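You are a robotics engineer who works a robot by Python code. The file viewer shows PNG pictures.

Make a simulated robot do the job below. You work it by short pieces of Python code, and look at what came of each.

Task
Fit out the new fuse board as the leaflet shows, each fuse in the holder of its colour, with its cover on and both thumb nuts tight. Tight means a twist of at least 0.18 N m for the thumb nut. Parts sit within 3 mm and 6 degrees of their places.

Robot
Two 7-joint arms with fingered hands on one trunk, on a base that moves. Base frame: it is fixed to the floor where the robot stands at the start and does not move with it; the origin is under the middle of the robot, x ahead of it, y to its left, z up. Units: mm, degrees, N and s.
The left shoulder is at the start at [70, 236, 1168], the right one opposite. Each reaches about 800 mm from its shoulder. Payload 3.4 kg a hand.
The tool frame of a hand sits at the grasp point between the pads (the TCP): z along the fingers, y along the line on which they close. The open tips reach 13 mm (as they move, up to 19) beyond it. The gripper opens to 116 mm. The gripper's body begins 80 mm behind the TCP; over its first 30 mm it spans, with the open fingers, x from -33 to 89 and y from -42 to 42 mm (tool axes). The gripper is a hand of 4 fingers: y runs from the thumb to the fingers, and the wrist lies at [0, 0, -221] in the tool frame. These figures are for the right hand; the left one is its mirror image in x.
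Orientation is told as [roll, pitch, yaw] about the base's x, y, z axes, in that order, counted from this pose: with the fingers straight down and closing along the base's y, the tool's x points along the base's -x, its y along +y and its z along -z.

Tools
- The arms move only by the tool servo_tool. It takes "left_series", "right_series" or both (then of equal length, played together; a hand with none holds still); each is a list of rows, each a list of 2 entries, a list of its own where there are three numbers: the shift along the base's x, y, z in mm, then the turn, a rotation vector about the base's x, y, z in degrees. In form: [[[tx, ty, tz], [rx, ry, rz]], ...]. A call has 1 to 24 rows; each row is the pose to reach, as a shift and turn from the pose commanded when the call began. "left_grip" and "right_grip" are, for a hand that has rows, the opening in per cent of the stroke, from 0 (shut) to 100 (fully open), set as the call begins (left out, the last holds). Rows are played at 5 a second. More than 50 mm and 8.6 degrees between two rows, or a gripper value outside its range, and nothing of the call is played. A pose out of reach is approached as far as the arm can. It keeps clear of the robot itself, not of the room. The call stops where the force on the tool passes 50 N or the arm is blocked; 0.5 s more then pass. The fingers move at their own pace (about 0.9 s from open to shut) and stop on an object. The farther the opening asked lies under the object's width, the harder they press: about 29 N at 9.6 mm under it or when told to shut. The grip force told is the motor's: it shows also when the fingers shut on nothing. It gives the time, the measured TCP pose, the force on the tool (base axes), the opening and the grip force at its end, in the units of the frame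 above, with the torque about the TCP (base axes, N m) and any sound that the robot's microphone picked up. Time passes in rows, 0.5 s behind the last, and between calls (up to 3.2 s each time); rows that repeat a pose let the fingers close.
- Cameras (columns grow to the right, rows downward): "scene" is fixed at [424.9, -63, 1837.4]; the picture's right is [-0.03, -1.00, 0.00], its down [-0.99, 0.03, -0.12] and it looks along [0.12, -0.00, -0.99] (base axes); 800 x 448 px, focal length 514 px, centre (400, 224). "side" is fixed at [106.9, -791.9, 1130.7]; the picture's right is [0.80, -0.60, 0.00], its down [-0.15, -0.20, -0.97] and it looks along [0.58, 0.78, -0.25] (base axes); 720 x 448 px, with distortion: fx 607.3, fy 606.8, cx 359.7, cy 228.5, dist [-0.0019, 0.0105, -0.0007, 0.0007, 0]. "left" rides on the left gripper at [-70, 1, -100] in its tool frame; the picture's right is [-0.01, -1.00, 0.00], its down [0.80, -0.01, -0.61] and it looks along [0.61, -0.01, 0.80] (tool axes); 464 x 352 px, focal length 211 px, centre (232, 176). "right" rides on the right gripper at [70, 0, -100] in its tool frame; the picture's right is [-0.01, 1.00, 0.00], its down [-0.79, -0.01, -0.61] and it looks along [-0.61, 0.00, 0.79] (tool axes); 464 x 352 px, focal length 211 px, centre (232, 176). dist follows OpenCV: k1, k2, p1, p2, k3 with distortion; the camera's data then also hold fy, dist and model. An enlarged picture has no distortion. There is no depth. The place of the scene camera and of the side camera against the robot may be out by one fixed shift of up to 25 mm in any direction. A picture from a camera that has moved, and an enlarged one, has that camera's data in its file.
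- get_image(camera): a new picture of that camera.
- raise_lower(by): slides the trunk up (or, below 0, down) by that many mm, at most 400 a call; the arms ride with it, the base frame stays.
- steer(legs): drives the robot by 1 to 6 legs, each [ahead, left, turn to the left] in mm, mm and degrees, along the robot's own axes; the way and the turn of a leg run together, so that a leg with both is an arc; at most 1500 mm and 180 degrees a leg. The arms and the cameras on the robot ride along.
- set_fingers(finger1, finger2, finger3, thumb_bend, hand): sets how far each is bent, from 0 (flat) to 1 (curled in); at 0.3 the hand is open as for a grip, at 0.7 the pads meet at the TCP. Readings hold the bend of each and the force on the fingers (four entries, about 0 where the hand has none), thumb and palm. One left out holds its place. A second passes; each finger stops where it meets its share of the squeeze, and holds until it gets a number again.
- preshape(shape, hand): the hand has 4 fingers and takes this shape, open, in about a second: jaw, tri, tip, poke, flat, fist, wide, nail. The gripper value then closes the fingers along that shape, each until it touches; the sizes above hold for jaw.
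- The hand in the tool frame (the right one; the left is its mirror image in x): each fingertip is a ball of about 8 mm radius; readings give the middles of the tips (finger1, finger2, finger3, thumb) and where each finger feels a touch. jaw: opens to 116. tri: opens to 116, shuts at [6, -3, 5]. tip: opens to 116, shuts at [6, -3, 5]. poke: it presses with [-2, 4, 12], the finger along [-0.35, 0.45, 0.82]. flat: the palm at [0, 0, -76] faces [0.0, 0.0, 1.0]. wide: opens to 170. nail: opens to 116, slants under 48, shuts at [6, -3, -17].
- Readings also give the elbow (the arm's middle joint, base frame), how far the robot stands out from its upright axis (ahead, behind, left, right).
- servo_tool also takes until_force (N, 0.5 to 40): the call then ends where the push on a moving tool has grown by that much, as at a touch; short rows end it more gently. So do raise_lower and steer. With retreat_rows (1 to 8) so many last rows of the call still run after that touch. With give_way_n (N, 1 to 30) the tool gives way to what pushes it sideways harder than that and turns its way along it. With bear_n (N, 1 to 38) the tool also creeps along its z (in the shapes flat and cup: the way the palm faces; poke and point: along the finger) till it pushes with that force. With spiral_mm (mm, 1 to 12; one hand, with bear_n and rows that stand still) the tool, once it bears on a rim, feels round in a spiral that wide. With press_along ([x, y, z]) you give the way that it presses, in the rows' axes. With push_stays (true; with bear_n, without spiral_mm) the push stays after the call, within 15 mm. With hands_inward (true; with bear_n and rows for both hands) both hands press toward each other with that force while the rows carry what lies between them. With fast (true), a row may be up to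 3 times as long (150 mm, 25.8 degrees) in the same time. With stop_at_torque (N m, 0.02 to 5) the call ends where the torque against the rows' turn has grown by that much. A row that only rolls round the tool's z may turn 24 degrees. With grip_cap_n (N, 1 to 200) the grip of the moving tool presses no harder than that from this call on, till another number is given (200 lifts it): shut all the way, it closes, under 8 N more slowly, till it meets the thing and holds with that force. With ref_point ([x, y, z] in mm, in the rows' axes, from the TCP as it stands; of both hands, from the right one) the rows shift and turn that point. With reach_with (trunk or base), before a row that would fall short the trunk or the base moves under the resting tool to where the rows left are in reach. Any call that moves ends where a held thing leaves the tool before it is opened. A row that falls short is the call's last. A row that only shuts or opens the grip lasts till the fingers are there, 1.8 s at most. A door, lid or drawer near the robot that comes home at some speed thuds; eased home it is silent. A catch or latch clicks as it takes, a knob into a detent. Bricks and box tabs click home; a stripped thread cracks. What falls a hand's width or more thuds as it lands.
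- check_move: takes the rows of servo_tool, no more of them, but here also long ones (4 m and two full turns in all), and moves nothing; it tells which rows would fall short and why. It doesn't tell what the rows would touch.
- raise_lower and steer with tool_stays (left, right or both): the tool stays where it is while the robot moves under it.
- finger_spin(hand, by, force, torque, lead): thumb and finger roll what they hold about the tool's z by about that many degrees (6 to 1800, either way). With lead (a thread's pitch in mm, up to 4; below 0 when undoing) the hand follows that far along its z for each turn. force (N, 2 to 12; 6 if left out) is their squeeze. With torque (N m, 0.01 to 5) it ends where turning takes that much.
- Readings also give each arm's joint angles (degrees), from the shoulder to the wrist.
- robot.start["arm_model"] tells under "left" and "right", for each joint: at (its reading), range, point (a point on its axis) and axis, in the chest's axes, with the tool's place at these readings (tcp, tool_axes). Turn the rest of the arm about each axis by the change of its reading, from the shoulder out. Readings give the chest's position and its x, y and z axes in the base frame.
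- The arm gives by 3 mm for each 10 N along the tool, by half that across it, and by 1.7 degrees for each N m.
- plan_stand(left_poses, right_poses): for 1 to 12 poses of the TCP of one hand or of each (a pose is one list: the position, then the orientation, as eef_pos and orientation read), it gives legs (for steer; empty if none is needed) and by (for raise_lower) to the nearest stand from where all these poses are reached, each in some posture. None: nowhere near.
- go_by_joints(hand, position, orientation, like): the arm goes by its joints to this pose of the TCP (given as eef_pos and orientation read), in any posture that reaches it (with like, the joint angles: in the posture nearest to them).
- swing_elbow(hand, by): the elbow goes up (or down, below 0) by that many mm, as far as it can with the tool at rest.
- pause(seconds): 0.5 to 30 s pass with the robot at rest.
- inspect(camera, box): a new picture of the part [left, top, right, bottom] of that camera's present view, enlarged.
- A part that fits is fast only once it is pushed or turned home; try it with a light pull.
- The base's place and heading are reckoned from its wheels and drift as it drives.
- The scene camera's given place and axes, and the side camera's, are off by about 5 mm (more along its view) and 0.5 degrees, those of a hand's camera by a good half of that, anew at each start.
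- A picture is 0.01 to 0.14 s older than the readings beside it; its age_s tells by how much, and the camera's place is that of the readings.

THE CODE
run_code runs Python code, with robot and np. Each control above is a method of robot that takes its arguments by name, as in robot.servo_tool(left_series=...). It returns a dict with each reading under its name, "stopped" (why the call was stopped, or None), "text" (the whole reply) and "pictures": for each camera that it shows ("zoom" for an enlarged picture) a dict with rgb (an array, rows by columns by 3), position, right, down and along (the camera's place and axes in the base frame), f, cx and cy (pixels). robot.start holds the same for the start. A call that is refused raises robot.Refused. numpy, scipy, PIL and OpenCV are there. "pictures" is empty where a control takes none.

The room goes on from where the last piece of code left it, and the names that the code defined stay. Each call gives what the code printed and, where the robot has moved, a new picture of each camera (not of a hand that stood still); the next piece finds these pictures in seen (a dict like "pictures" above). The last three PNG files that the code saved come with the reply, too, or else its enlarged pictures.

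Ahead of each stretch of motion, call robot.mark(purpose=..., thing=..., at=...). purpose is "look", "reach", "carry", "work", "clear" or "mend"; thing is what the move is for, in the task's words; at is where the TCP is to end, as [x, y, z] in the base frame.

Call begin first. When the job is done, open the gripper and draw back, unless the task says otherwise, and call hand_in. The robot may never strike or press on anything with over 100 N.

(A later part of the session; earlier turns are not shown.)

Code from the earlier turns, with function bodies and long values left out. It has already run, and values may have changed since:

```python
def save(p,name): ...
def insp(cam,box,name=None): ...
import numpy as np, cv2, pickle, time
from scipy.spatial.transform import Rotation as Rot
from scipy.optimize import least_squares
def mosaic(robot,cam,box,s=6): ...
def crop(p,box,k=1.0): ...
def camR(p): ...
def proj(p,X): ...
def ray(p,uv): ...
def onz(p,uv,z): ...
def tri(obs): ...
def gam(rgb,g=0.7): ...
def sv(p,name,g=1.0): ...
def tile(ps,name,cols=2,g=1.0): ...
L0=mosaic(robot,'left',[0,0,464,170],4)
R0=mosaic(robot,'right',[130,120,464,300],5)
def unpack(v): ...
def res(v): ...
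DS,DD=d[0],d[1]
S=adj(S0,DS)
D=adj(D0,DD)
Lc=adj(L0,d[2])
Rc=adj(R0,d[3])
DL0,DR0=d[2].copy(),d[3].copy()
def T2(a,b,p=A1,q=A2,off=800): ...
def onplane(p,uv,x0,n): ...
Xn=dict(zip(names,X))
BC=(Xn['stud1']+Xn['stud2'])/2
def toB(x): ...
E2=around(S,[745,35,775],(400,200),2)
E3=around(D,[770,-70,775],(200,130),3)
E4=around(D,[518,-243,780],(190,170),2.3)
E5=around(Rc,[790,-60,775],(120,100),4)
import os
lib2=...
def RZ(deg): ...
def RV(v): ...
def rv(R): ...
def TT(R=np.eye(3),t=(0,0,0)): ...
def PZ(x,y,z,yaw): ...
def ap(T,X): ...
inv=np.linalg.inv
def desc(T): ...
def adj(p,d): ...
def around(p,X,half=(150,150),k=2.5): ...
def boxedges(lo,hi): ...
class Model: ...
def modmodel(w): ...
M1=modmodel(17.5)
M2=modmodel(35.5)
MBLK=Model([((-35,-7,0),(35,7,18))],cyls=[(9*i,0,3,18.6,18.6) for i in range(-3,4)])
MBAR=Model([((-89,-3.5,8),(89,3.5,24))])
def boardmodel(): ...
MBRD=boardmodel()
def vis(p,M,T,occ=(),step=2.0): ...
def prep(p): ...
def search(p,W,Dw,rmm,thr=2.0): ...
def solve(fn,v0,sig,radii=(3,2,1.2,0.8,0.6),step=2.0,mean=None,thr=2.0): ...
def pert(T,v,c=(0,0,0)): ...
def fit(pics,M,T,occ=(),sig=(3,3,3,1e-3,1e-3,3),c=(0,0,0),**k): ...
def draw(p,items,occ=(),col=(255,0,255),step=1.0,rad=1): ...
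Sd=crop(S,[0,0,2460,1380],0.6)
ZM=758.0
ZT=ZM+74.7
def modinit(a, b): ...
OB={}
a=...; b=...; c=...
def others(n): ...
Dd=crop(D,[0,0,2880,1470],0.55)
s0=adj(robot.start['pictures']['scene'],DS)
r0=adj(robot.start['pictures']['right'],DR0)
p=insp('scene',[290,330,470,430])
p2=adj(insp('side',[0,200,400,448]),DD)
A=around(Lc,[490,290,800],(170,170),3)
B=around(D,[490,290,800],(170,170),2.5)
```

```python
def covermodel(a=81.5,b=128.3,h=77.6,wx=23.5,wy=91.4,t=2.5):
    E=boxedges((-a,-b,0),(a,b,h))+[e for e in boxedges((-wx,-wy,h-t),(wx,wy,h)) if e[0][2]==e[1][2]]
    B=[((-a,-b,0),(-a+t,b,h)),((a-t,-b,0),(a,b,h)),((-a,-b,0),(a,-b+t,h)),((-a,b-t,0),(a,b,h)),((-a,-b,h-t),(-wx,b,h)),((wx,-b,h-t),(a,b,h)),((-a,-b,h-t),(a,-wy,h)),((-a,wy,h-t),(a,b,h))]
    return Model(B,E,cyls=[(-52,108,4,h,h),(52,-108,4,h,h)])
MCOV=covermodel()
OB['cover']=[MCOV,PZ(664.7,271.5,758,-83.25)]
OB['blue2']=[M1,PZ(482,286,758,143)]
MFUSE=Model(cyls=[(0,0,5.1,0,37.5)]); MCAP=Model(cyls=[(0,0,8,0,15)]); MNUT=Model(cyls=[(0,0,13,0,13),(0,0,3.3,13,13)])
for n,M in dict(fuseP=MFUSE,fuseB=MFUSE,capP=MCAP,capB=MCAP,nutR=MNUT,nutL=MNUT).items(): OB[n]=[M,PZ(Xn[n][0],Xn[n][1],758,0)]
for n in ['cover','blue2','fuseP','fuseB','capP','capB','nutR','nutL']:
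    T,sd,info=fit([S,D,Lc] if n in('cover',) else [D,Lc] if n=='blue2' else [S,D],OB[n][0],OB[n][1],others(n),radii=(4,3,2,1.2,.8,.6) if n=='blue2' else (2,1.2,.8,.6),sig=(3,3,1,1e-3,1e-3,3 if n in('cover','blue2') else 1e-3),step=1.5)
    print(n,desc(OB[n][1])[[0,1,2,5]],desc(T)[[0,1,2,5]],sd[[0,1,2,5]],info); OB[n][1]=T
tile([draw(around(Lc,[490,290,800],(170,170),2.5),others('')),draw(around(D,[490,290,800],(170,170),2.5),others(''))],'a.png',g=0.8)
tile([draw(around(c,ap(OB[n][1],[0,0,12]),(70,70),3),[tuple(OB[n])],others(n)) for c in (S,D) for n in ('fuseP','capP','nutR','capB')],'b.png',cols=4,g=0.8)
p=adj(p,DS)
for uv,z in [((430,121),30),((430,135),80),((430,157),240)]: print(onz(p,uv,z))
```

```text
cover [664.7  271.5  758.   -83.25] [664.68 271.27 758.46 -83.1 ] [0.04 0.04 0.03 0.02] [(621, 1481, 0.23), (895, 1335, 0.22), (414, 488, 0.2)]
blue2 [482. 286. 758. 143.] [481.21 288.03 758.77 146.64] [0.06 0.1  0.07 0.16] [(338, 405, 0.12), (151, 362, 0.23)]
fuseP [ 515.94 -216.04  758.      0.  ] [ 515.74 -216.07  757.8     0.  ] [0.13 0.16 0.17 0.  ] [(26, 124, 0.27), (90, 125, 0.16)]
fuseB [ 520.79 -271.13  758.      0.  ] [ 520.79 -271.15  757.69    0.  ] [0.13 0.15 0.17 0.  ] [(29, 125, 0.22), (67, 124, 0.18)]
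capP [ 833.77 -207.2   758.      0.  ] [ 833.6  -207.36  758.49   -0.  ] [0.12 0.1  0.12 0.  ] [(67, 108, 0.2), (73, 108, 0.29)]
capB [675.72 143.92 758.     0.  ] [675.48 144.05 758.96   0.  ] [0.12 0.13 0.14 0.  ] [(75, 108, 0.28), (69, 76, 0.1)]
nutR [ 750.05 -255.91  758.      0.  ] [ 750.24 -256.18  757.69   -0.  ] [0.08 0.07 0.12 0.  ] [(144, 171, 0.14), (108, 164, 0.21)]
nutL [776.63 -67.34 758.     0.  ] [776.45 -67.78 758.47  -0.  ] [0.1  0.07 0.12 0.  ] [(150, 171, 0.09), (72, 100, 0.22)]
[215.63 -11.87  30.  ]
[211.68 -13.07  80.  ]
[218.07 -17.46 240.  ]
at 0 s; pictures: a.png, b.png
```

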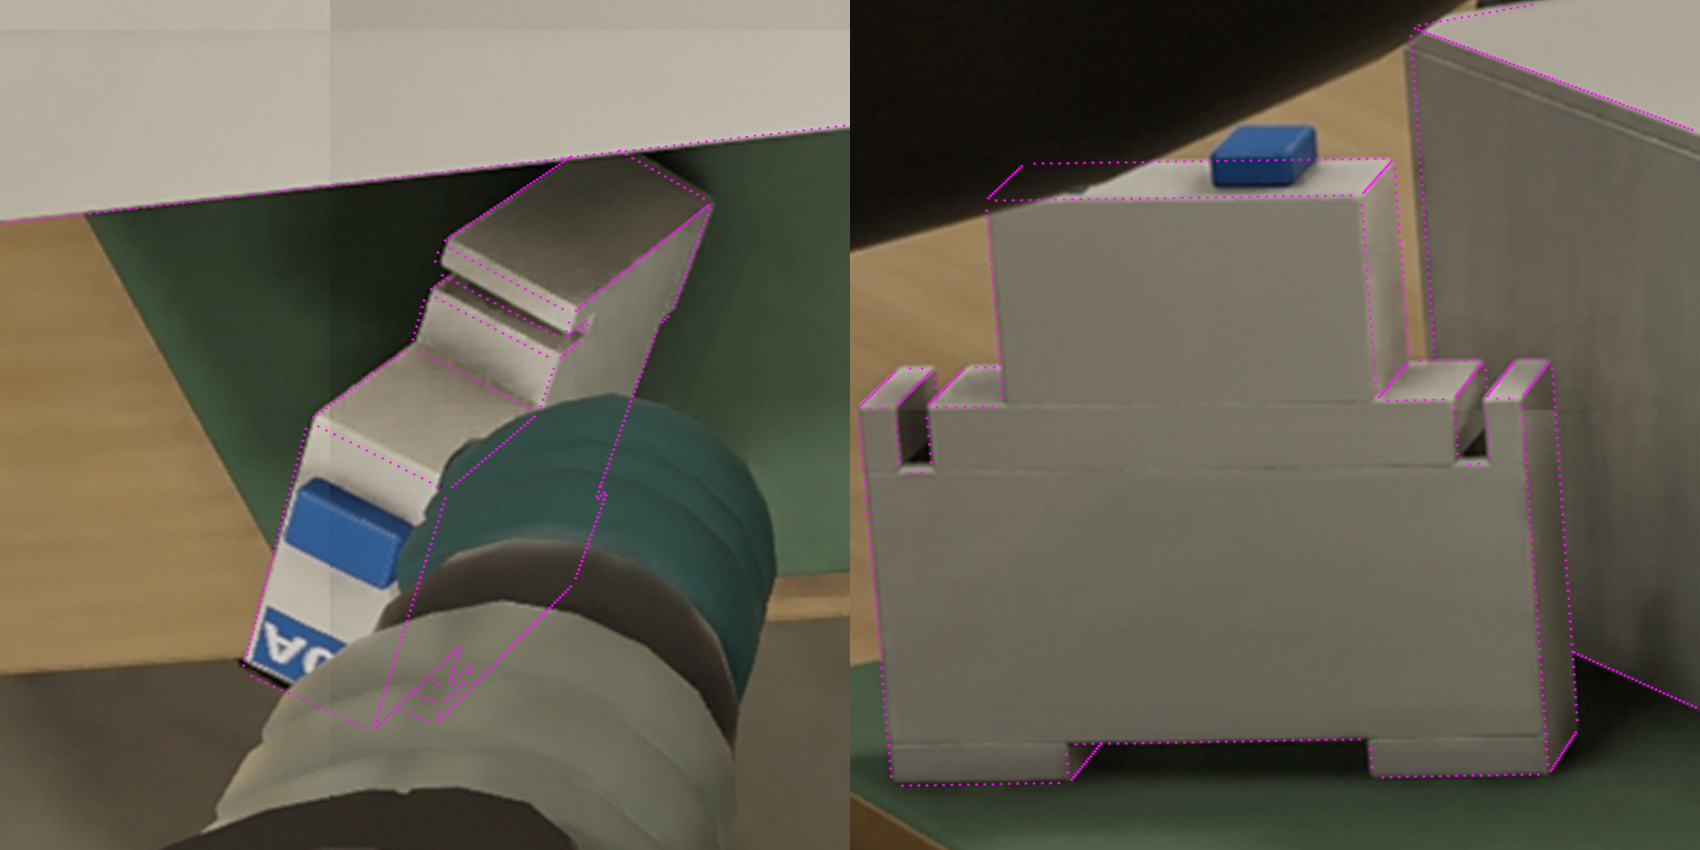

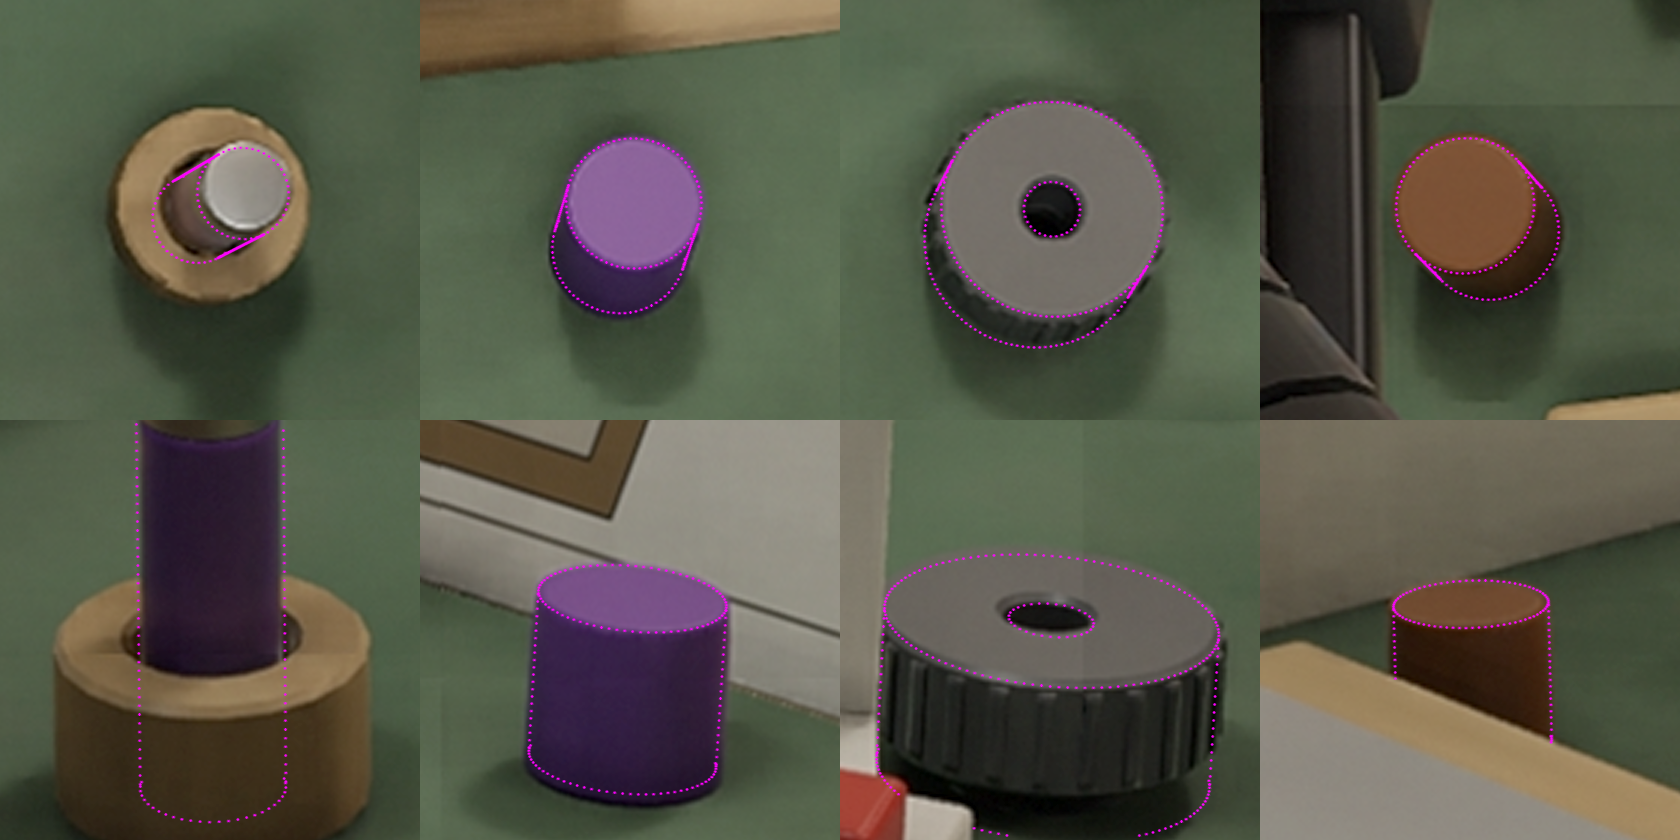

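```python
lib3 = r'''
R00=np.diag([-1.,1,-1])
def HR(yaw,tilt=(0,0,0)): return RV(tilt)@RZ(yaw)@R00
def o2R(o): return Rot.from_euler('xyz',o,degrees=True).as_matrix()@R00
def R2o(R): return Rot.from_matrix(R@R00).as_euler('xyz',degrees=True)
def tcp(r,h): return TT(o2R(r[h+'_orientation']),r[h+'_eef_pos'])
def hd(T): return np.r_[T[:3,3],R2o(T[:3,:3])]
AM=robot.start['arm_model']
def fk(h,q,pts=False):
    m=AM[h]; T=np.eye(4); P=[]
    for a,p,q0,qi in zip(m['axis'],m['point'],m['at'],q):
        P.append(ap(T,p)); R=RV(np.array(a)/np.linalg.norm(a)*(qi-q0)); T=T@TT(R,np.array(p)-R@p)
    Tt=T@TT(np.array(m['tool_axes']).T,m['tcp'])
    return (Tt,np.array(P)) if pts else Tt
def ik(h,Tc,q0,w=0.02):
    lo,hi=np.array(AM[h]['range']).T
    def f(q):
        T=fk(h,q); return np.r_[T[:3,3]-Tc[:3,3],3*rv(T[:3,:3]@Tc[:3,:3].T),w*(q-q0)]
    s=least_squares(f,np.clip(q0,lo+1.01,hi-1.01),bounds=(lo+1,hi-1),max_nfev=60)
    return s.x,np.linalg.norm(s.fun[:6])
'''
open('lib3.py','w').write(lib3); exec(lib3)
Q0={h:np.array(robot.start[h+'_joint angles']) for h in('left','right')}
for h in Q0: print(hd(fk(h,Q0[h])))
def modgrasp(n,flip=False,h='right'):
    T=OB[n][1]; yaw=desc(T)[5]+(-90 if flip else 90); return TT(HR(yaw),ap(T,[0,0,69]))
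TB=OB['board'][1]
KP={'right':{n:modgrasp(n) for n in['main','orange','blue1','green','red','hP','blank','hB']},'left':{'blue2':modgrasp('blue2',True)}}
for n,y in (('p72',72),('p-81',-81)): KP['right'][n]=TT(HR(95),ap(TB,[0,y,72]))
KP['right']['fuse']=TT(HR(95),[516,-216,795]); KP['right']['capP']=TT(HR(95),[834,-207,772]); KP['right']['bbar']=TT(HR(95),[799,16,780])
KP['right']['bblk']=TT(HR(99),[766,10,777]); KP['right']['bblk_p']=TT(HR(95),ap(TB,[-60,-50,19]))
KP['left']['gblk']=TT(HR(19.75),[745,129,777]); KP['left']['gblk_p']=TT(HR(95),ap(TB,[-60,50,19])); KP['left']['p-9']=TT(HR(-85),ap(TB,[0,-9,72])); KP['left']['capB']=TT(HR(30),[675,144,772]); KP['left']['capB_p']=TT(HR(30),ap(TB,[0,-81,90]))
def trial(x,y,yaw,z):
    Tc=PZ(x+3.8,y-2.1,z,yaw); print('stand',x,y,yaw,z)
    for h in KP:
        for n,T in KP[h].items():
            best=None
            for q7 in (-100,0,100):
                q0=np.array([65,35,-60,90,-98,100,q7],float); q,e=ik(h,inv(Tc)@T,q0)
                if best is None or e<best[1]: best=(q,e)
            print('  ',h,n,np.round(best[0]),round(best[1],1))
trial(200,5,5,1120)
for h in KP:
    L=[list(map(float,hd(T))) for T in KP[h].values()][:12]
    print(robot.plan_stand(**{h+'_poses':L})['text'])
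```

```text
[ 540.96   92.03 -168.74   -0.03   -0.29    0.01]
[ 381.87 -254.31 -159.15   -0.02   -0.26    0.03]
stand 200 5 5 1120
   right main [  66.   38.  -58.   55. -115.   93.   74.] 0.0
   right orange [  71.   24.  -69.   60. -111.   92.   85.] 0.0
   right blue1 [  60.   39.  -60.   87. -114.   98.  153.] 0.0
   right green [  69.   23.  -75.   85. -110.   95.  -44.] 0.0
   right red [-24. 138. -18. 120. -55.  34. 171.] 0.1
   right hP [  30.   57.  -28.  105. -116.  103.  171.] 0.0
   right blank [  52.   63.  -60.  117. -107.   93.   41.] 0.0
   right hB [  53.   74.  -59.   96. -100.   86.  169.] 0.0
   right p72 [  68.   14.  -78.  106. -109.  101.   87.] 0.0
   right p-81 [  61.   46.  -70.  125. -107.  100.   75.] 0.0
   right fuse [  49.   79.  -74.  141. -113.   81.   63.] 0.0
   right capP [  65.   23.  -59.   43. -120.   87.   15.] 0.0
   right bbar [  72.   -7.  -67.   26. -120.   84.   31.] 0.0
   right bblk [  67.    5.  -71.   52. -118.   88.   39.] 0.0
   right bblk_p [  56.   42.  -80.  132. -117.   96.   86.] 0.0
   left blue2 [  52.   82.  -68.  141. -106.   84.   21.] 0.0
   left gblk [  62.   13.  -66.   62. -122.   92.  -32.] 0.0
   left gblk_p [  60.   20.  -84.  118. -117.   98.   94.] 0.0
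   left p-9 [  67.    7.  -78.   99. -111.  102.  -92.] 0.0
   left capB [  61.   28.  -74.   88. -116.   91.   -8.] 0.0
   left capB_p [  70.   -9.  -77.   83. -112.  102.   22.] 0.0
legs: [[150.0, 0.0, 0.0], [0.0, 0.0, 30.0]]
by: 0.0
legs: [[150.0, -75.0, 0.0], [0.0, 0.0, -15.0]]
by: -100.0
at 0 s; pictures: scene, side
```

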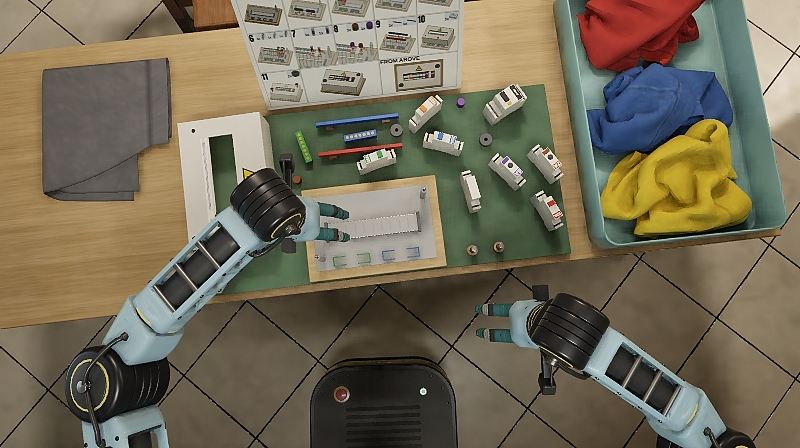

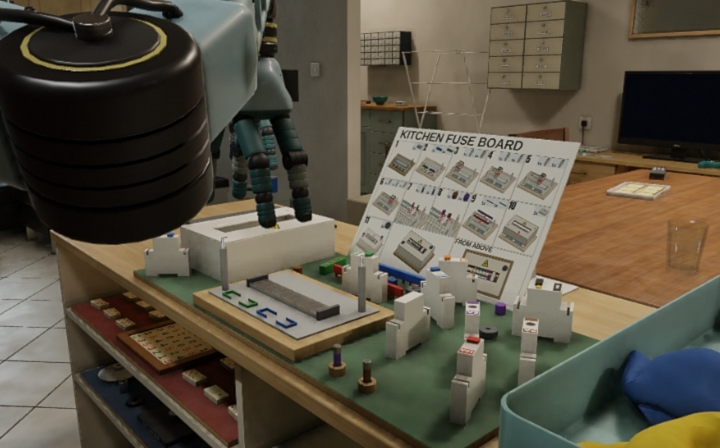

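```python
print(onz(r0,(100,76),0),onz(r0,(300,55),0),onz(r0,(440,41),0))
p=insp('right',[0,20,464,180]); sv(p,'a.png',0.7)
```

```text
[ 541.73 -892.24    0.  ] [464.06  57.95   0.  ] [416.76 670.52   0.  ]
at 0 s; pictures: a.png
```

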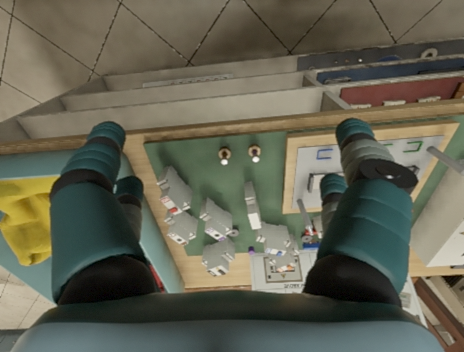

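```python
robot.mark(purpose='reach',thing='green terminal block',at=[736,143,997])
r=robot.preshape(shape='tip',hand='right')
print(r['right_fingertips'],r['right_bend'],r['right_opening'])
r=robot.steer(legs=[[200,0,5]])
print(r['text'])
```

```text
[[19.3, 65.7, 4.7], [-18.4, 65.6, 4.8], [-18.3, -65.5, 5.5], [19.3, -65.9, 4.6]] [0.3, 0.3, 0.3, 0.3] 116.2
clock: 7.2
left_eef_pos: [729.9, 145.1, 996.2]
left_orientation: [0.2, 0.0, 4.9]
left_force: [0.1, -0.2, 0.8]
left_torque: [0.03, 0.03, -0.01]
left_opening: 115.8
left_gripper_force: 0.1
left_shape: jaw
left_bend: [0.3, 0.3, 0.3, 0.3]
left_finger forces: [0.1, 0.1, 0.0, 0.0, 0.0, 0.0]
left_fingertips: [[-20.0, 65.4, 4.5], [19.5, 65.4, 5.2], [19.6, -65.7, 5.4], [-18.9, -66.8, 4.7]]
left_joint angles: [83.0, 19.5, -69.6, 73.1, -101.9, 105.2, -39.1]
left_elbow: [501.9, 340.2, 1145.5]
right_eef_pos: [602.6, -213.9, 1006.0]
right_orientation: [0.1, 0.0, 4.8]
right_force: [-0.4, -0.1, -0.2]
right_torque: [-0.01, -0.02, 0.0]
right_opening: 116.2
right_gripper_force: 0.0
right_shape: tip
right_bend: [0.3, 0.3, 0.3, 0.3]
right_finger forces: [0.1, 0.0, 0.1, 0.0, 0.0, 0.1]
right_fingertips: [[19.3, 65.7, 4.7], [-18.4, 65.6, 4.8], [-18.3, -65.5, 5.5], [19.3, -65.9, 4.6]]
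right_joint angles: [55.2, 60.8, -39.0, 124.4, -92.9, 115.1, 145.6]
right_elbow: [441.2, -439.9, 1103.8]
trunk travel left (down, up): [-675.0, 265.0]
robot x, y, heading: [193.8, 7.6, 5.0]
stands out: [642.0, 263.0, 376.0, 543.0]
chest position: [196.8, 5.7, 1168.8]
chest axes: [[0.9963, 0.0854, -0.0029], [-0.0854, 0.9963, 0.0008], [0.003, -0.0005, 1.0]]
stops so far: 1
stopped in leg 1: the robot was blocked (the scanner: something stands in the base's way); the commanded pose is now the measured one
at 7 s; pictures: scene, right, left, side
```

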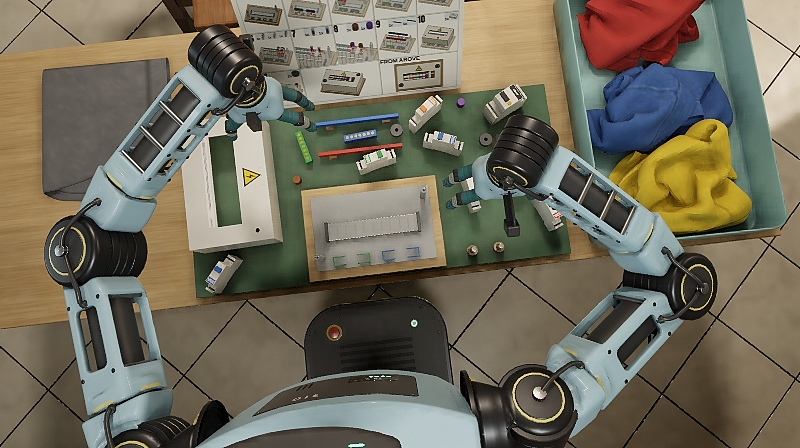

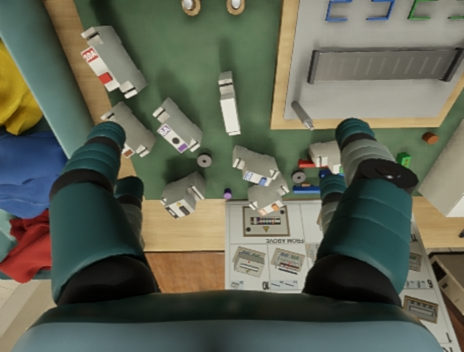

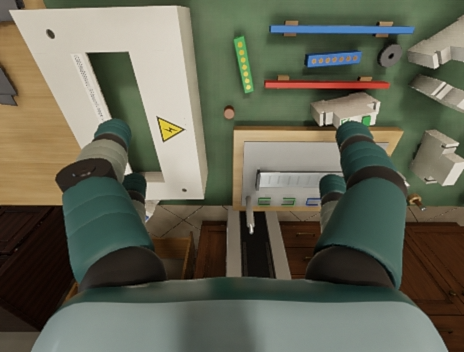

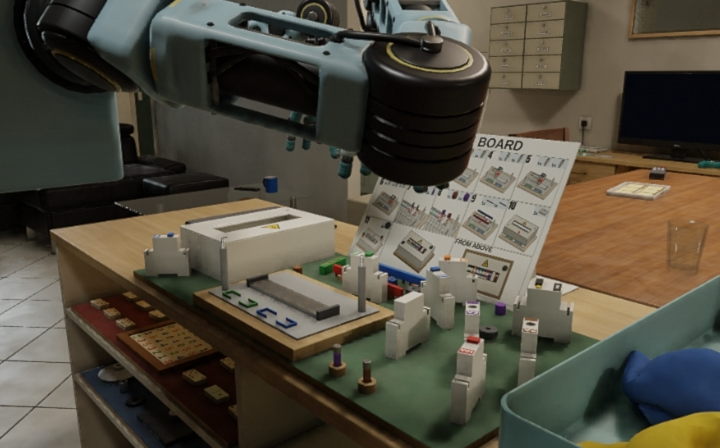

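```python
lib4 = r'''
def camT(p): return TT(camR(p),p['position'])
def setcam(p,T):
    q=dict(p); q['position']=T[:3,3].copy(); q['right'],q['down'],q['along']=T[:3,:3].T.copy(); return q
def d6(v): return TT(RV(v[3:6]),v[:3])
def handmask(p,Th,tips,rad=13):
    H,W=p['rgb'].shape[:2]; m=np.zeros((H,W),'uint8') if p.get('mask') is None else p['mask'].astype('uint8')
    for t in tips:
        t=np.array(t,float); b=np.array([np.sign(t[0])*19,np.sign(t[1])*33,-80.])
        for s in np.linspace(0,1,25):
            x=b+(t-b)*s; x[1]+=np.sign(t[1])*5*np.sin(np.pi*s); X=ap(Th,x); z=(X-p['position'])@p['along']
            if z>15:
                u,v=proj(p,X)[0]; cv2.circle(m,(int(u),int(v)),int((rad+2-4*s)*p['f']/z*np.hypot(1,np.hypot(u-p['cx'],v-p['cy'])/p['f']*.8)),1,-1)
    C=ap(Th,[[x,y,z] for x in(-35,35) for y in(-44,44) for z in(-130,-76)]); 
    z=(C-p['position'])@p['along']
    if (z>10).all(): cv2.fillConvexPoly(m,cv2.convexHull(proj(p,C).astype('int32')),1)
    else: m[int(p['cy']+(275-176)/210.7*p['f']):]=1
    p['mask']=m>0; return p
def camfit(p,items,occ=(),radii=(5,3,2,1.2,.8,.6),sig=(4,4,4,.7,.7,.7),step=3.0):
    prep(p); T0=camT(p); items=list(items)
    def fn(v):
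        q=setcam(p,T0@d6(v)); return [(q,M,T,[x for j,x in enumerate(items) if j!=i]+list(occ)) for i,(M,T) in enumerate(items)]
    v,sd,info=solve(fn,np.zeros(6),sig,radii=radii,step=step)
    return setcam(p,T0@d6(v)),v,sd,(sum(i[0] for i in info),sum(i[1] for i in info))
'''
open('lib4.py','w').write(lib4); exec(lib4)
r1=r
t=time.time()
L1=mosaic(robot,'left',[0,0,464,280],3); R1=mosaic(robot,'right',[0,0,464,280],3); S1=adj(mosaic(robot,'scene',[170,100,470,305],6),DS); print(time.time()-t)
for n in ['cover','blue2','board']:
    T,sd,info=fit([S1,D],OB[n][0],OB[n][1],others(n),radii=(2,1.2,.8,.6),sig=(3,3,1,1e-3,1e-3,3),step=1.5)
    print(n,desc(OB[n][1])[[0,1,2,5]],desc(T)[[0,1,2,5]],sd[[0,1,2,5]],info); OB[n][1]=T
VIEWS=[]
for h,p,rr,era,dd in (('left',L0,robot.start,0,DL0),('right',R0,robot.start,0,DR0),('left',L1,r1,1,np.zeros(6)),('right',R1,r1,1,np.zeros(6))):
    p['mask']=None; handmask(p,tcp(rr,h),rr[h+'_fingertips'])
    q,v,sd,info=camfit(adj(p,dd),others(''))
    print(h,era,desc(inv(camT(p))@camT(q)),q['position']-p['position'],sd,info)
    VIEWS.append(dict(h=h,era=era,N=camT(p),F=camT(q),sd=sd,tcp=tcp(rr,h)))
    if era: 
        dq=draw(q,others(''),step=2); dq['rgb'][q['mask']]//=2; sv(dq,h+'.png',0.8)
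```

```text
35.02193021774292
cover [664.68 271.27 758.46 -83.1 ] [664.88 271.66 758.39 -83.35] [0.03 0.03 0.03 0.02] [(1139, 1481, 0.1), (860, 1345, 0.26)]
blue2 [481.21 288.03 758.77 146.64] [482.39 288.65 758.68 145.75] [0.05 0.08 0.09 0.13] [(376, 402, 0.13), (140, 404, 0.35)]
board [568.29 -13.51 780.96   5.01] [568.26 -13.47 780.97   5.01] [0.02 0.03 0.02 0.01] [(2425, 3119, 0.15), (2095, 3152, 0.23)]
left 0 [-1.49  0.46 -1.86  0.23  0.19 -0.12] [0.75 1.49 1.76] [0.19 0.28 0.16 0.06 0.03 0.02] (1044, 1426)
right 0 [-1.11 -1.75  0.45 -0.02  0.11  0.14] [-1.13 -1.09 -1.42] [0.13 0.15 0.1  0.02 0.02 0.01] (2028, 2694)
left 1 [-1.5  -0.1  -1.19  0.14  0.16  0.17] [0.66 1.57 0.88] [0.13 0.15 0.07 0.02 0.02 0.01] (1835, 2981)
right 1 [-0.29 -4.79 -1.76 -0.09 -0.02  0.35] [-4.84 -0.66 -1.49] [0.09 0.16 0.06 0.02 0.01 0.01] (2204, 2890)
at 7 s; pictures: left.png, right.png
```

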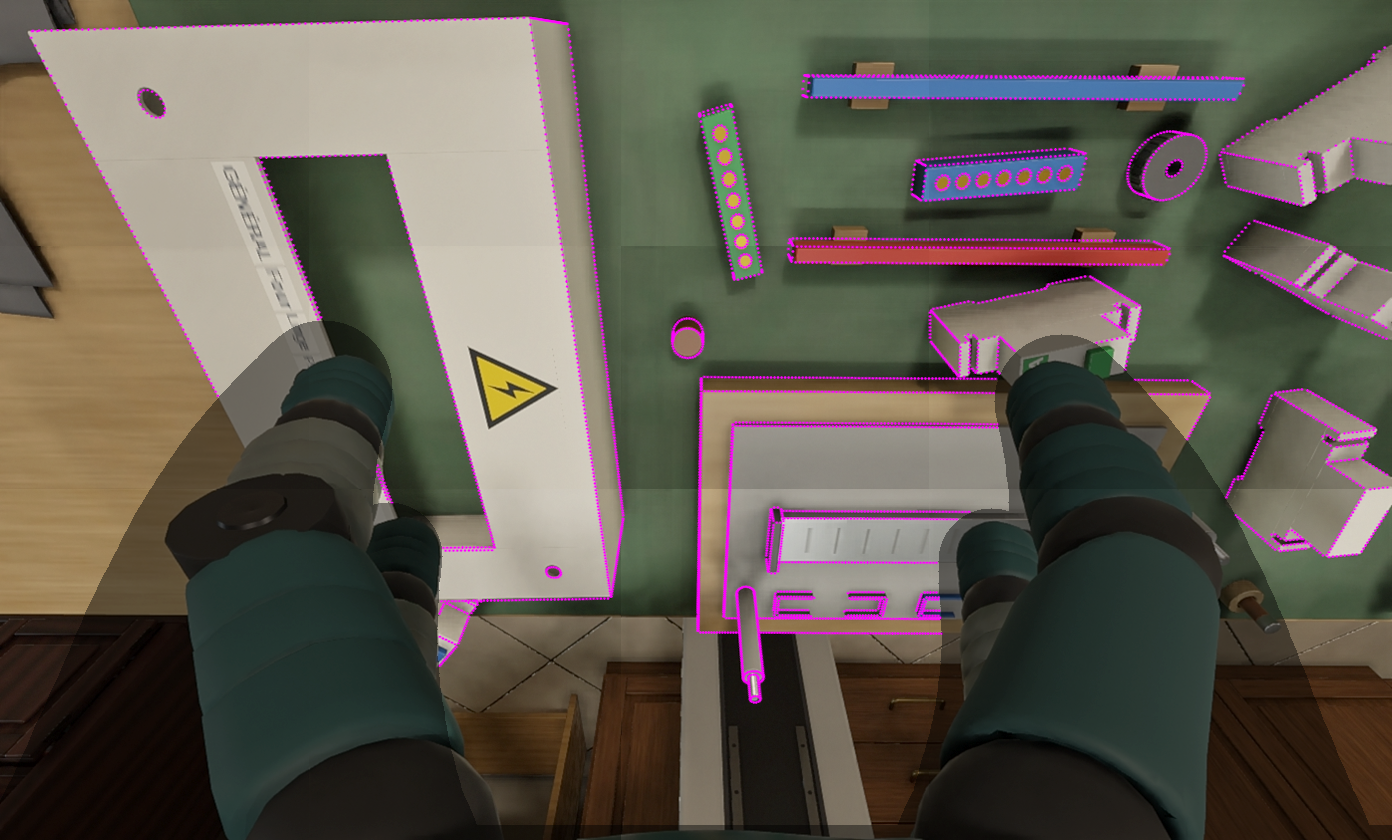

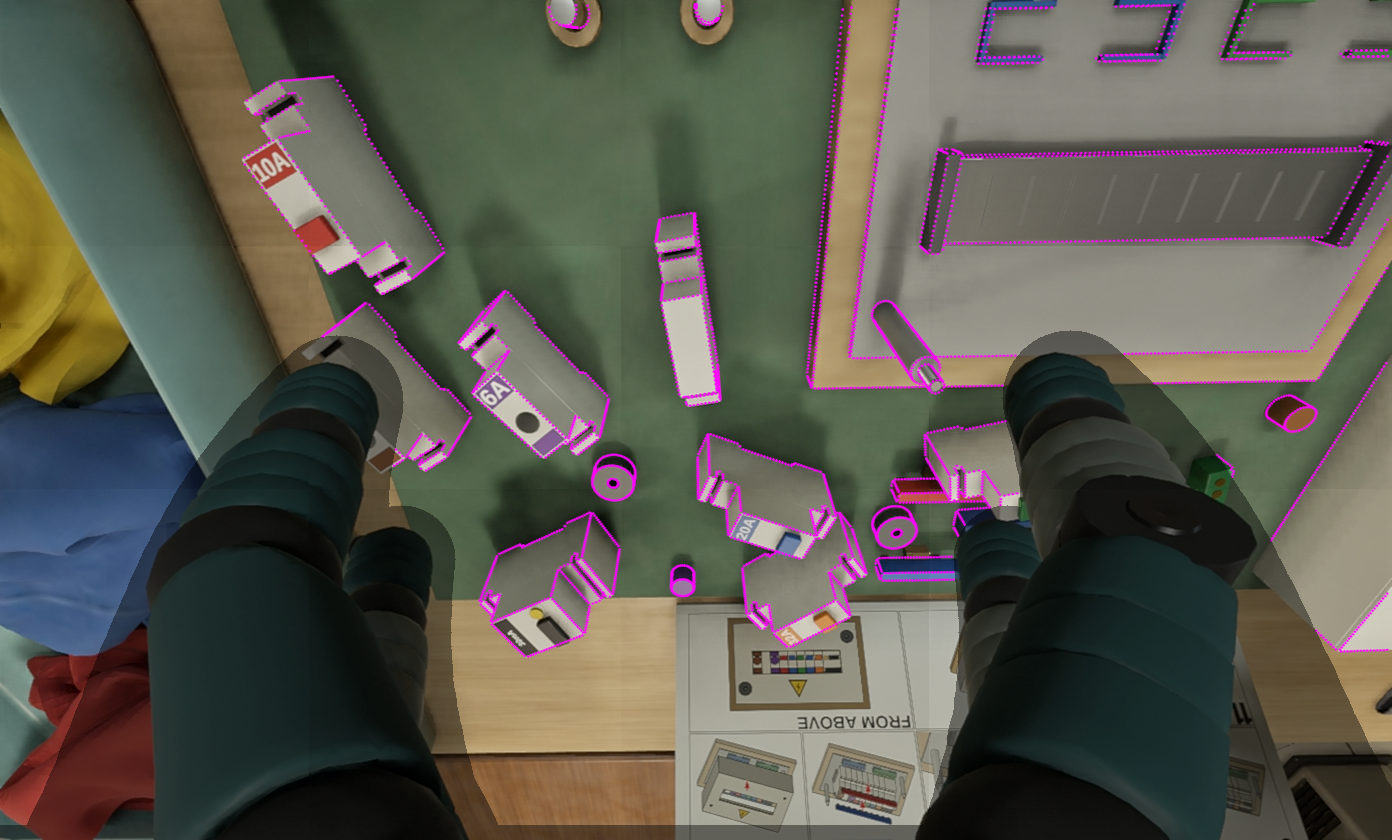

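```python
MBAR=Model([((-88,-3.5,8),(88,3.5,24))]); OB['rbar'][0]=MBAR; OB['bbar'][0]=MBAR
MFUSE=Model(cyls=[(0,0,5.0,0,38)]); MCAP=Model(cyls=[(0,0,8,0,16)]); MNUT=Model(cyls=[(0,0,13,4,13),(0,0,3.6,13,13)])
for n,M in dict(fuseP=MFUSE,fuseB=MFUSE,capP=MCAP,capB=MCAP,nutR=MNUT,nutL=MNUT).items(): OB[n][0]=M
# hide what the left arm covered at the start
m=np.zeros(S.get('rgb').shape[:2],'uint8'); cv2.fillPoly(m,[np.array([[0,1100],[340,790],[350,700],[560,570],[650,480],[760,480],[770,740],[900,760],[1090,830],[1090,1050],[780,1110],[500,1200],[300,1380],[0,1380]])],1); S['mask']=m>0
m=np.zeros(S1['rgb'].shape[:2],'uint8'); m[:,1640:]=1; m[:260,:900]=1; S1['mask']=m>0
m=np.zeros(D['rgb'].shape[:2],'uint8'); cv2.fillPoly(m,[np.array([[0,0],[1120,0],[1120,210],[740,210],[740,0],[500,0],[450,130],[150,290],[0,300]])],1); D['mask']=m>0
HV=[setcam(p,v['F']) for p,v in zip((L0,R0,L1,R1),VIEWS)]
ON=list(OB); 
for p in [S,S1,D]+HV: prep(p)
cams=[S,D]+HV; Tc0=[camT(p) for p in cams]; To0=[OB[n][1].copy() for n in ON]
def build(v):
    cs=[setcam(p,T@d6(v[6*i:6*i+6])) for i,(p,T) in enumerate(zip(cams,Tc0))]
    cs.append(setcam(S1,camT(cs[0])))
    w=v[36:].reshape(-1,4); it=[(OB[n][0],pert(T,[a[0],a[1],a[2],0,0,a[3]])) for n,T,a in zip(ON,To0,w)]
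    return cs,it
def fn(v):
    cs,it=build(v)
    return [(c,M,T,[x for j,x in enumerate(it) if j!=i],0.4 if ON[i]=='cover' else 1) for c in cs for i,(M,T) in enumerate(it)]
sig=np.r_[np.tile([2,2,2,.2,.2,.2],6),np.concatenate([[1,1,.3 if n not in('board','cover') else 1,1 if OB[n][0].boxes else 1e-3] for n in ON])]
mean=np.zeros(len(sig))
for i,n in enumerate(ON):
    if n not in('board',): mean[36+4*i+2]=758-To0[i][2,3]
t=time.time()
v,sd,info=solve(fn,np.zeros(len(sig)),sig,radii=(1.5,1,.7,.6),step=3.0,mean=mean); print(time.time()-t)
cs,it=build(v); print(v[:36].reshape(6,6))
for n,(M,T) in zip(ON,it): print(n,desc(T)[[0,1,2,5]],desc(T)[[0,1,2,5]]-desc(OB[n][1])[[0,1,2,5]])
info=np.array(info).reshape(7,-1,3); print(info[:,:,:2].sum(1))
```

```text
17.430316925048828
[[-0.74 -1.25  0.22 -0.07  0.03  0.01]
 [ 1.05  0.57  2.72  0.03 -0.04 -0.04]
 [ 0.07 -0.   -0.34 -0.02 -0.03  0.03]
 [ 0.09  0.48 -0.2   0.05  0.   -0.01]
 [ 0.99  0.48 -0.6   0.01 -0.15 -0.08]
 [ 0.24  0.61 -0.01  0.09 -0.02 -0.01]]
main [ 818.8  -296.26  758.15  -57.84] [-0.33  0.27  0.33  0.02]
orange [ 804.1  -129.25  758.11  -47.9 ] [-0.18  0.13  0.18 -0.11]
blue1 [ 737.77 -163.01  758.1  -106.91] [0.03 0.13 0.18 0.11]
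green [704.31 -24.18 758.18 108.26] [0.08 0.04 0.04 0.21]
red [ 590.35 -369.06  758.04 -152.62] [-0.01  0.06  0.32  0.18]
hP [ 674.28 -292.96  758.22 -137.23] [ 0.03  0.04 -0.38 -0.  ]
hB [ 688.34 -372.79  758.12 -144.19] [-0.18  0.24  0.34  0.11]
blank [ 635.35 -214.92  758.     13.85] [0.16 0.19 0.07 0.27]
gblk [744.98 129.06 757.56  19.67] [-0.26 -0.13  0.15 -0.09]
bblk [765.4    9.57 757.9   99.32] [-0.41  0.03  0.62 -0.06]
rbar [733.49   9.15 757.95  95.05] [-0.42 -0.88  0.64 -0.03]
bbar [798.55  14.97 757.77  95.08] [-0.23 -0.85  0.21 -0.13]
board [568.19 -13.38 781.34   5.02] [-0.07  0.09  0.37  0.  ]
cover [664.97 271.77 758.26 -83.36] [ 0.09  0.11 -0.14 -0.01]
blue2 [482.51 288.87 758.18 145.65] [ 0.12  0.22 -0.5  -0.1 ]
fuseP [ 516.42 -216.32  757.76    0.  ] [ 0.68 -0.25 -0.04  0.  ]
fuseB [ 521.11 -271.27  757.8     0.  ] [ 0.31 -0.13  0.12  0.  ]
capP [ 833.09 -207.28  757.97   -0.  ] [-0.51  0.08 -0.52 -0.  ]
capB [675.85 143.92 757.97  -0.  ] [ 0.37 -0.13 -0.99 -0.  ]
nutR [ 749.98 -255.95  758.06   -0.  ] [-0.26  0.23  0.37 -0.  ]
nutL [776.27 -67.63 758.11  -0.  ] [-0.17  0.15 -0.35 -0.  ]
[[3478. 4407.]
 [3495. 4270.]
 [1093. 1426.]
 [2115. 2694.]
 [2082. 2981.]
 [2290. 2896.]
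 [2778. 3515.]]
at 7 s; pictures: none, as the robot has not moved
```

```python
S=cs[0]; D=cs[1]; S1=cs[6]
TS,TD=camT(S),camT(D)
for n,(M,T) in zip(ON,it): OB[n][1]=T
for vw,c in zip(VIEWS,cs[2:6]): vw['F']=camT(c)
for vw in VIEWS: print(vw['h'],desc(inv(vw['tcp'])@vw['N']))
lib5=r'''
CAL={}
def calib(show=True):
    ne=max(v['era'] for v in VIEWS); c0=np.array([600,0,900.])
    def Wof(x,e):
        T=TT(t=c0)@d6(x[12:18])@TT(t=-c0)
        if e: d=x[18+3*(e-1):21+3*(e-1)]; T=T@TT(t=c0)@d6([d[0],d[1],0,0,0,d[2]])@TT(t=-c0)
        return T
    def Eof(x,h): return d6(x[:6] if h=='left' else x[6:12])
    def rr(x):
        out=[]
        for v in VIEWS:
            P=Wof(x,v['era'])@v['N']@Eof(x,v['h']); g=np.array([0,0,150.])
            out.append(np.r_[ap(v['F'],g)-ap(P,g),rv(v['F'][:3,:3]@P[:3,:3].T)])
        return np.array(out)
    sg=np.r_[np.tile([2,2,2,.25,.25,.25],2),5,5,5,.1,.1,.5,np.tile([10,10,1.5],ne)]
    f=lambda x: np.r_[(rr(x)/np.array([.4,.4,.4,.1,.1,.1])*np.array([v.get('w',1) for v in VIEWS])[:,None]).ravel(),x/sg]
    s=least_squares(f,np.zeros(len(sg)),loss='soft_l1',f_scale=2); x=s.x
    CAL.update(W=Wof(x,ne),left=Eof(x,'left'),right=Eof(x,'right'),x=x,era=ne)
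    if show:
        sd=np.sqrt(np.diag(inv(s.jac.T@s.jac)))
        print('EL',x[:6],sd[:3],'\nER',x[6:12],sd[6:9],'\nW',x[12:],sd[12:15]); 
        for v,e in list(zip(VIEWS,rr(x)))[-8:]: print('  ',v['h'],hd(v['tcp'])[[0,1,2,5]],e)
'''
open('lib5.py','w').write(lib5); exec(lib5); calib()
```

```text
left [-70.3    0.17 -98.3  -37.45   0.06 -90.54]
right [ 69.27   0.6  -98.58 -37.4    0.03  90.54]
left [-69.61  -0.2  -99.6  -37.55   0.06 -90.6 ]
right [ 69.63  -0.9  -99.5  -37.23  -0.06  90.34]
EL [-0.97 -0.28 -1.99  0.17  0.14 -0.06] [1.48 1.44 1.62] 
ER [-0.92 -1.93  0.16  0.01  0.07  0.13] [1.49 1.65 1.44] 
W [-0.03  0.42  0.35  0.02  0.    0.08 -1.61  0.   -0.35] [1.53 1.51 1.49]
   left [546.3  90.7 997.    0. ] [-0.23  0.12  0.17 -0.01 -0.04 -0.05]
   right [ 387.1 -256.4 1006.5    0. ] [ 0.23 -0.11  0.03  0.01  0.01 -0.05]
   left [729.9 145.1 996.2   4.9] [ 0.29 -0.06 -0.12 -0.01  0.02  0.08]
   right [ 602.6 -213.9 1006.     4.8] [-0.3   0.06 -0.08  0.02 -0.02  0.04]
at 7 s; pictures: none, as the robot has not moved
```

```python
def fixcam(p,cam): return setcam(p,TS if cam=='scene' else TD)
s0=fixcam(robot.start['pictures']['scene'],'scene'); d0=fixcam(robot.start['pictures']['side'],'side')
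f0=onz(s0,(462,88),756); f1=onz(s0,(269,110),756); u=(f1-f0)/np.linalg.norm(f1-f0)
top=onplane(d0,(580,142),f0,u); print(f0,f1,top, np.degrees(np.arctan2(np.linalg.norm((top-f0)[:2]),top[2]-f0[2])))
# basket rim: left edge in the scene view against the same edge in the side view
for uvs in [(586,220),(570,100),(556,0)]:
    n=np.cross(ray(d0,(510,392)),ray(d0,(720,281))); print(onplane(s0,uvs,d0['position'],n))
```

```text
[ 870.56 -212.73  756.  ] [834.16 206.24 756.  ] [1017.11 -200.   1014.48] 29.64411194957607
[ 566.31 -438.64  812.65]
[ 815.12 -424.98  812.78]
[1035.03 -411.88  811.91]
at 7 s; pictures: none, as the robot has not moved
```

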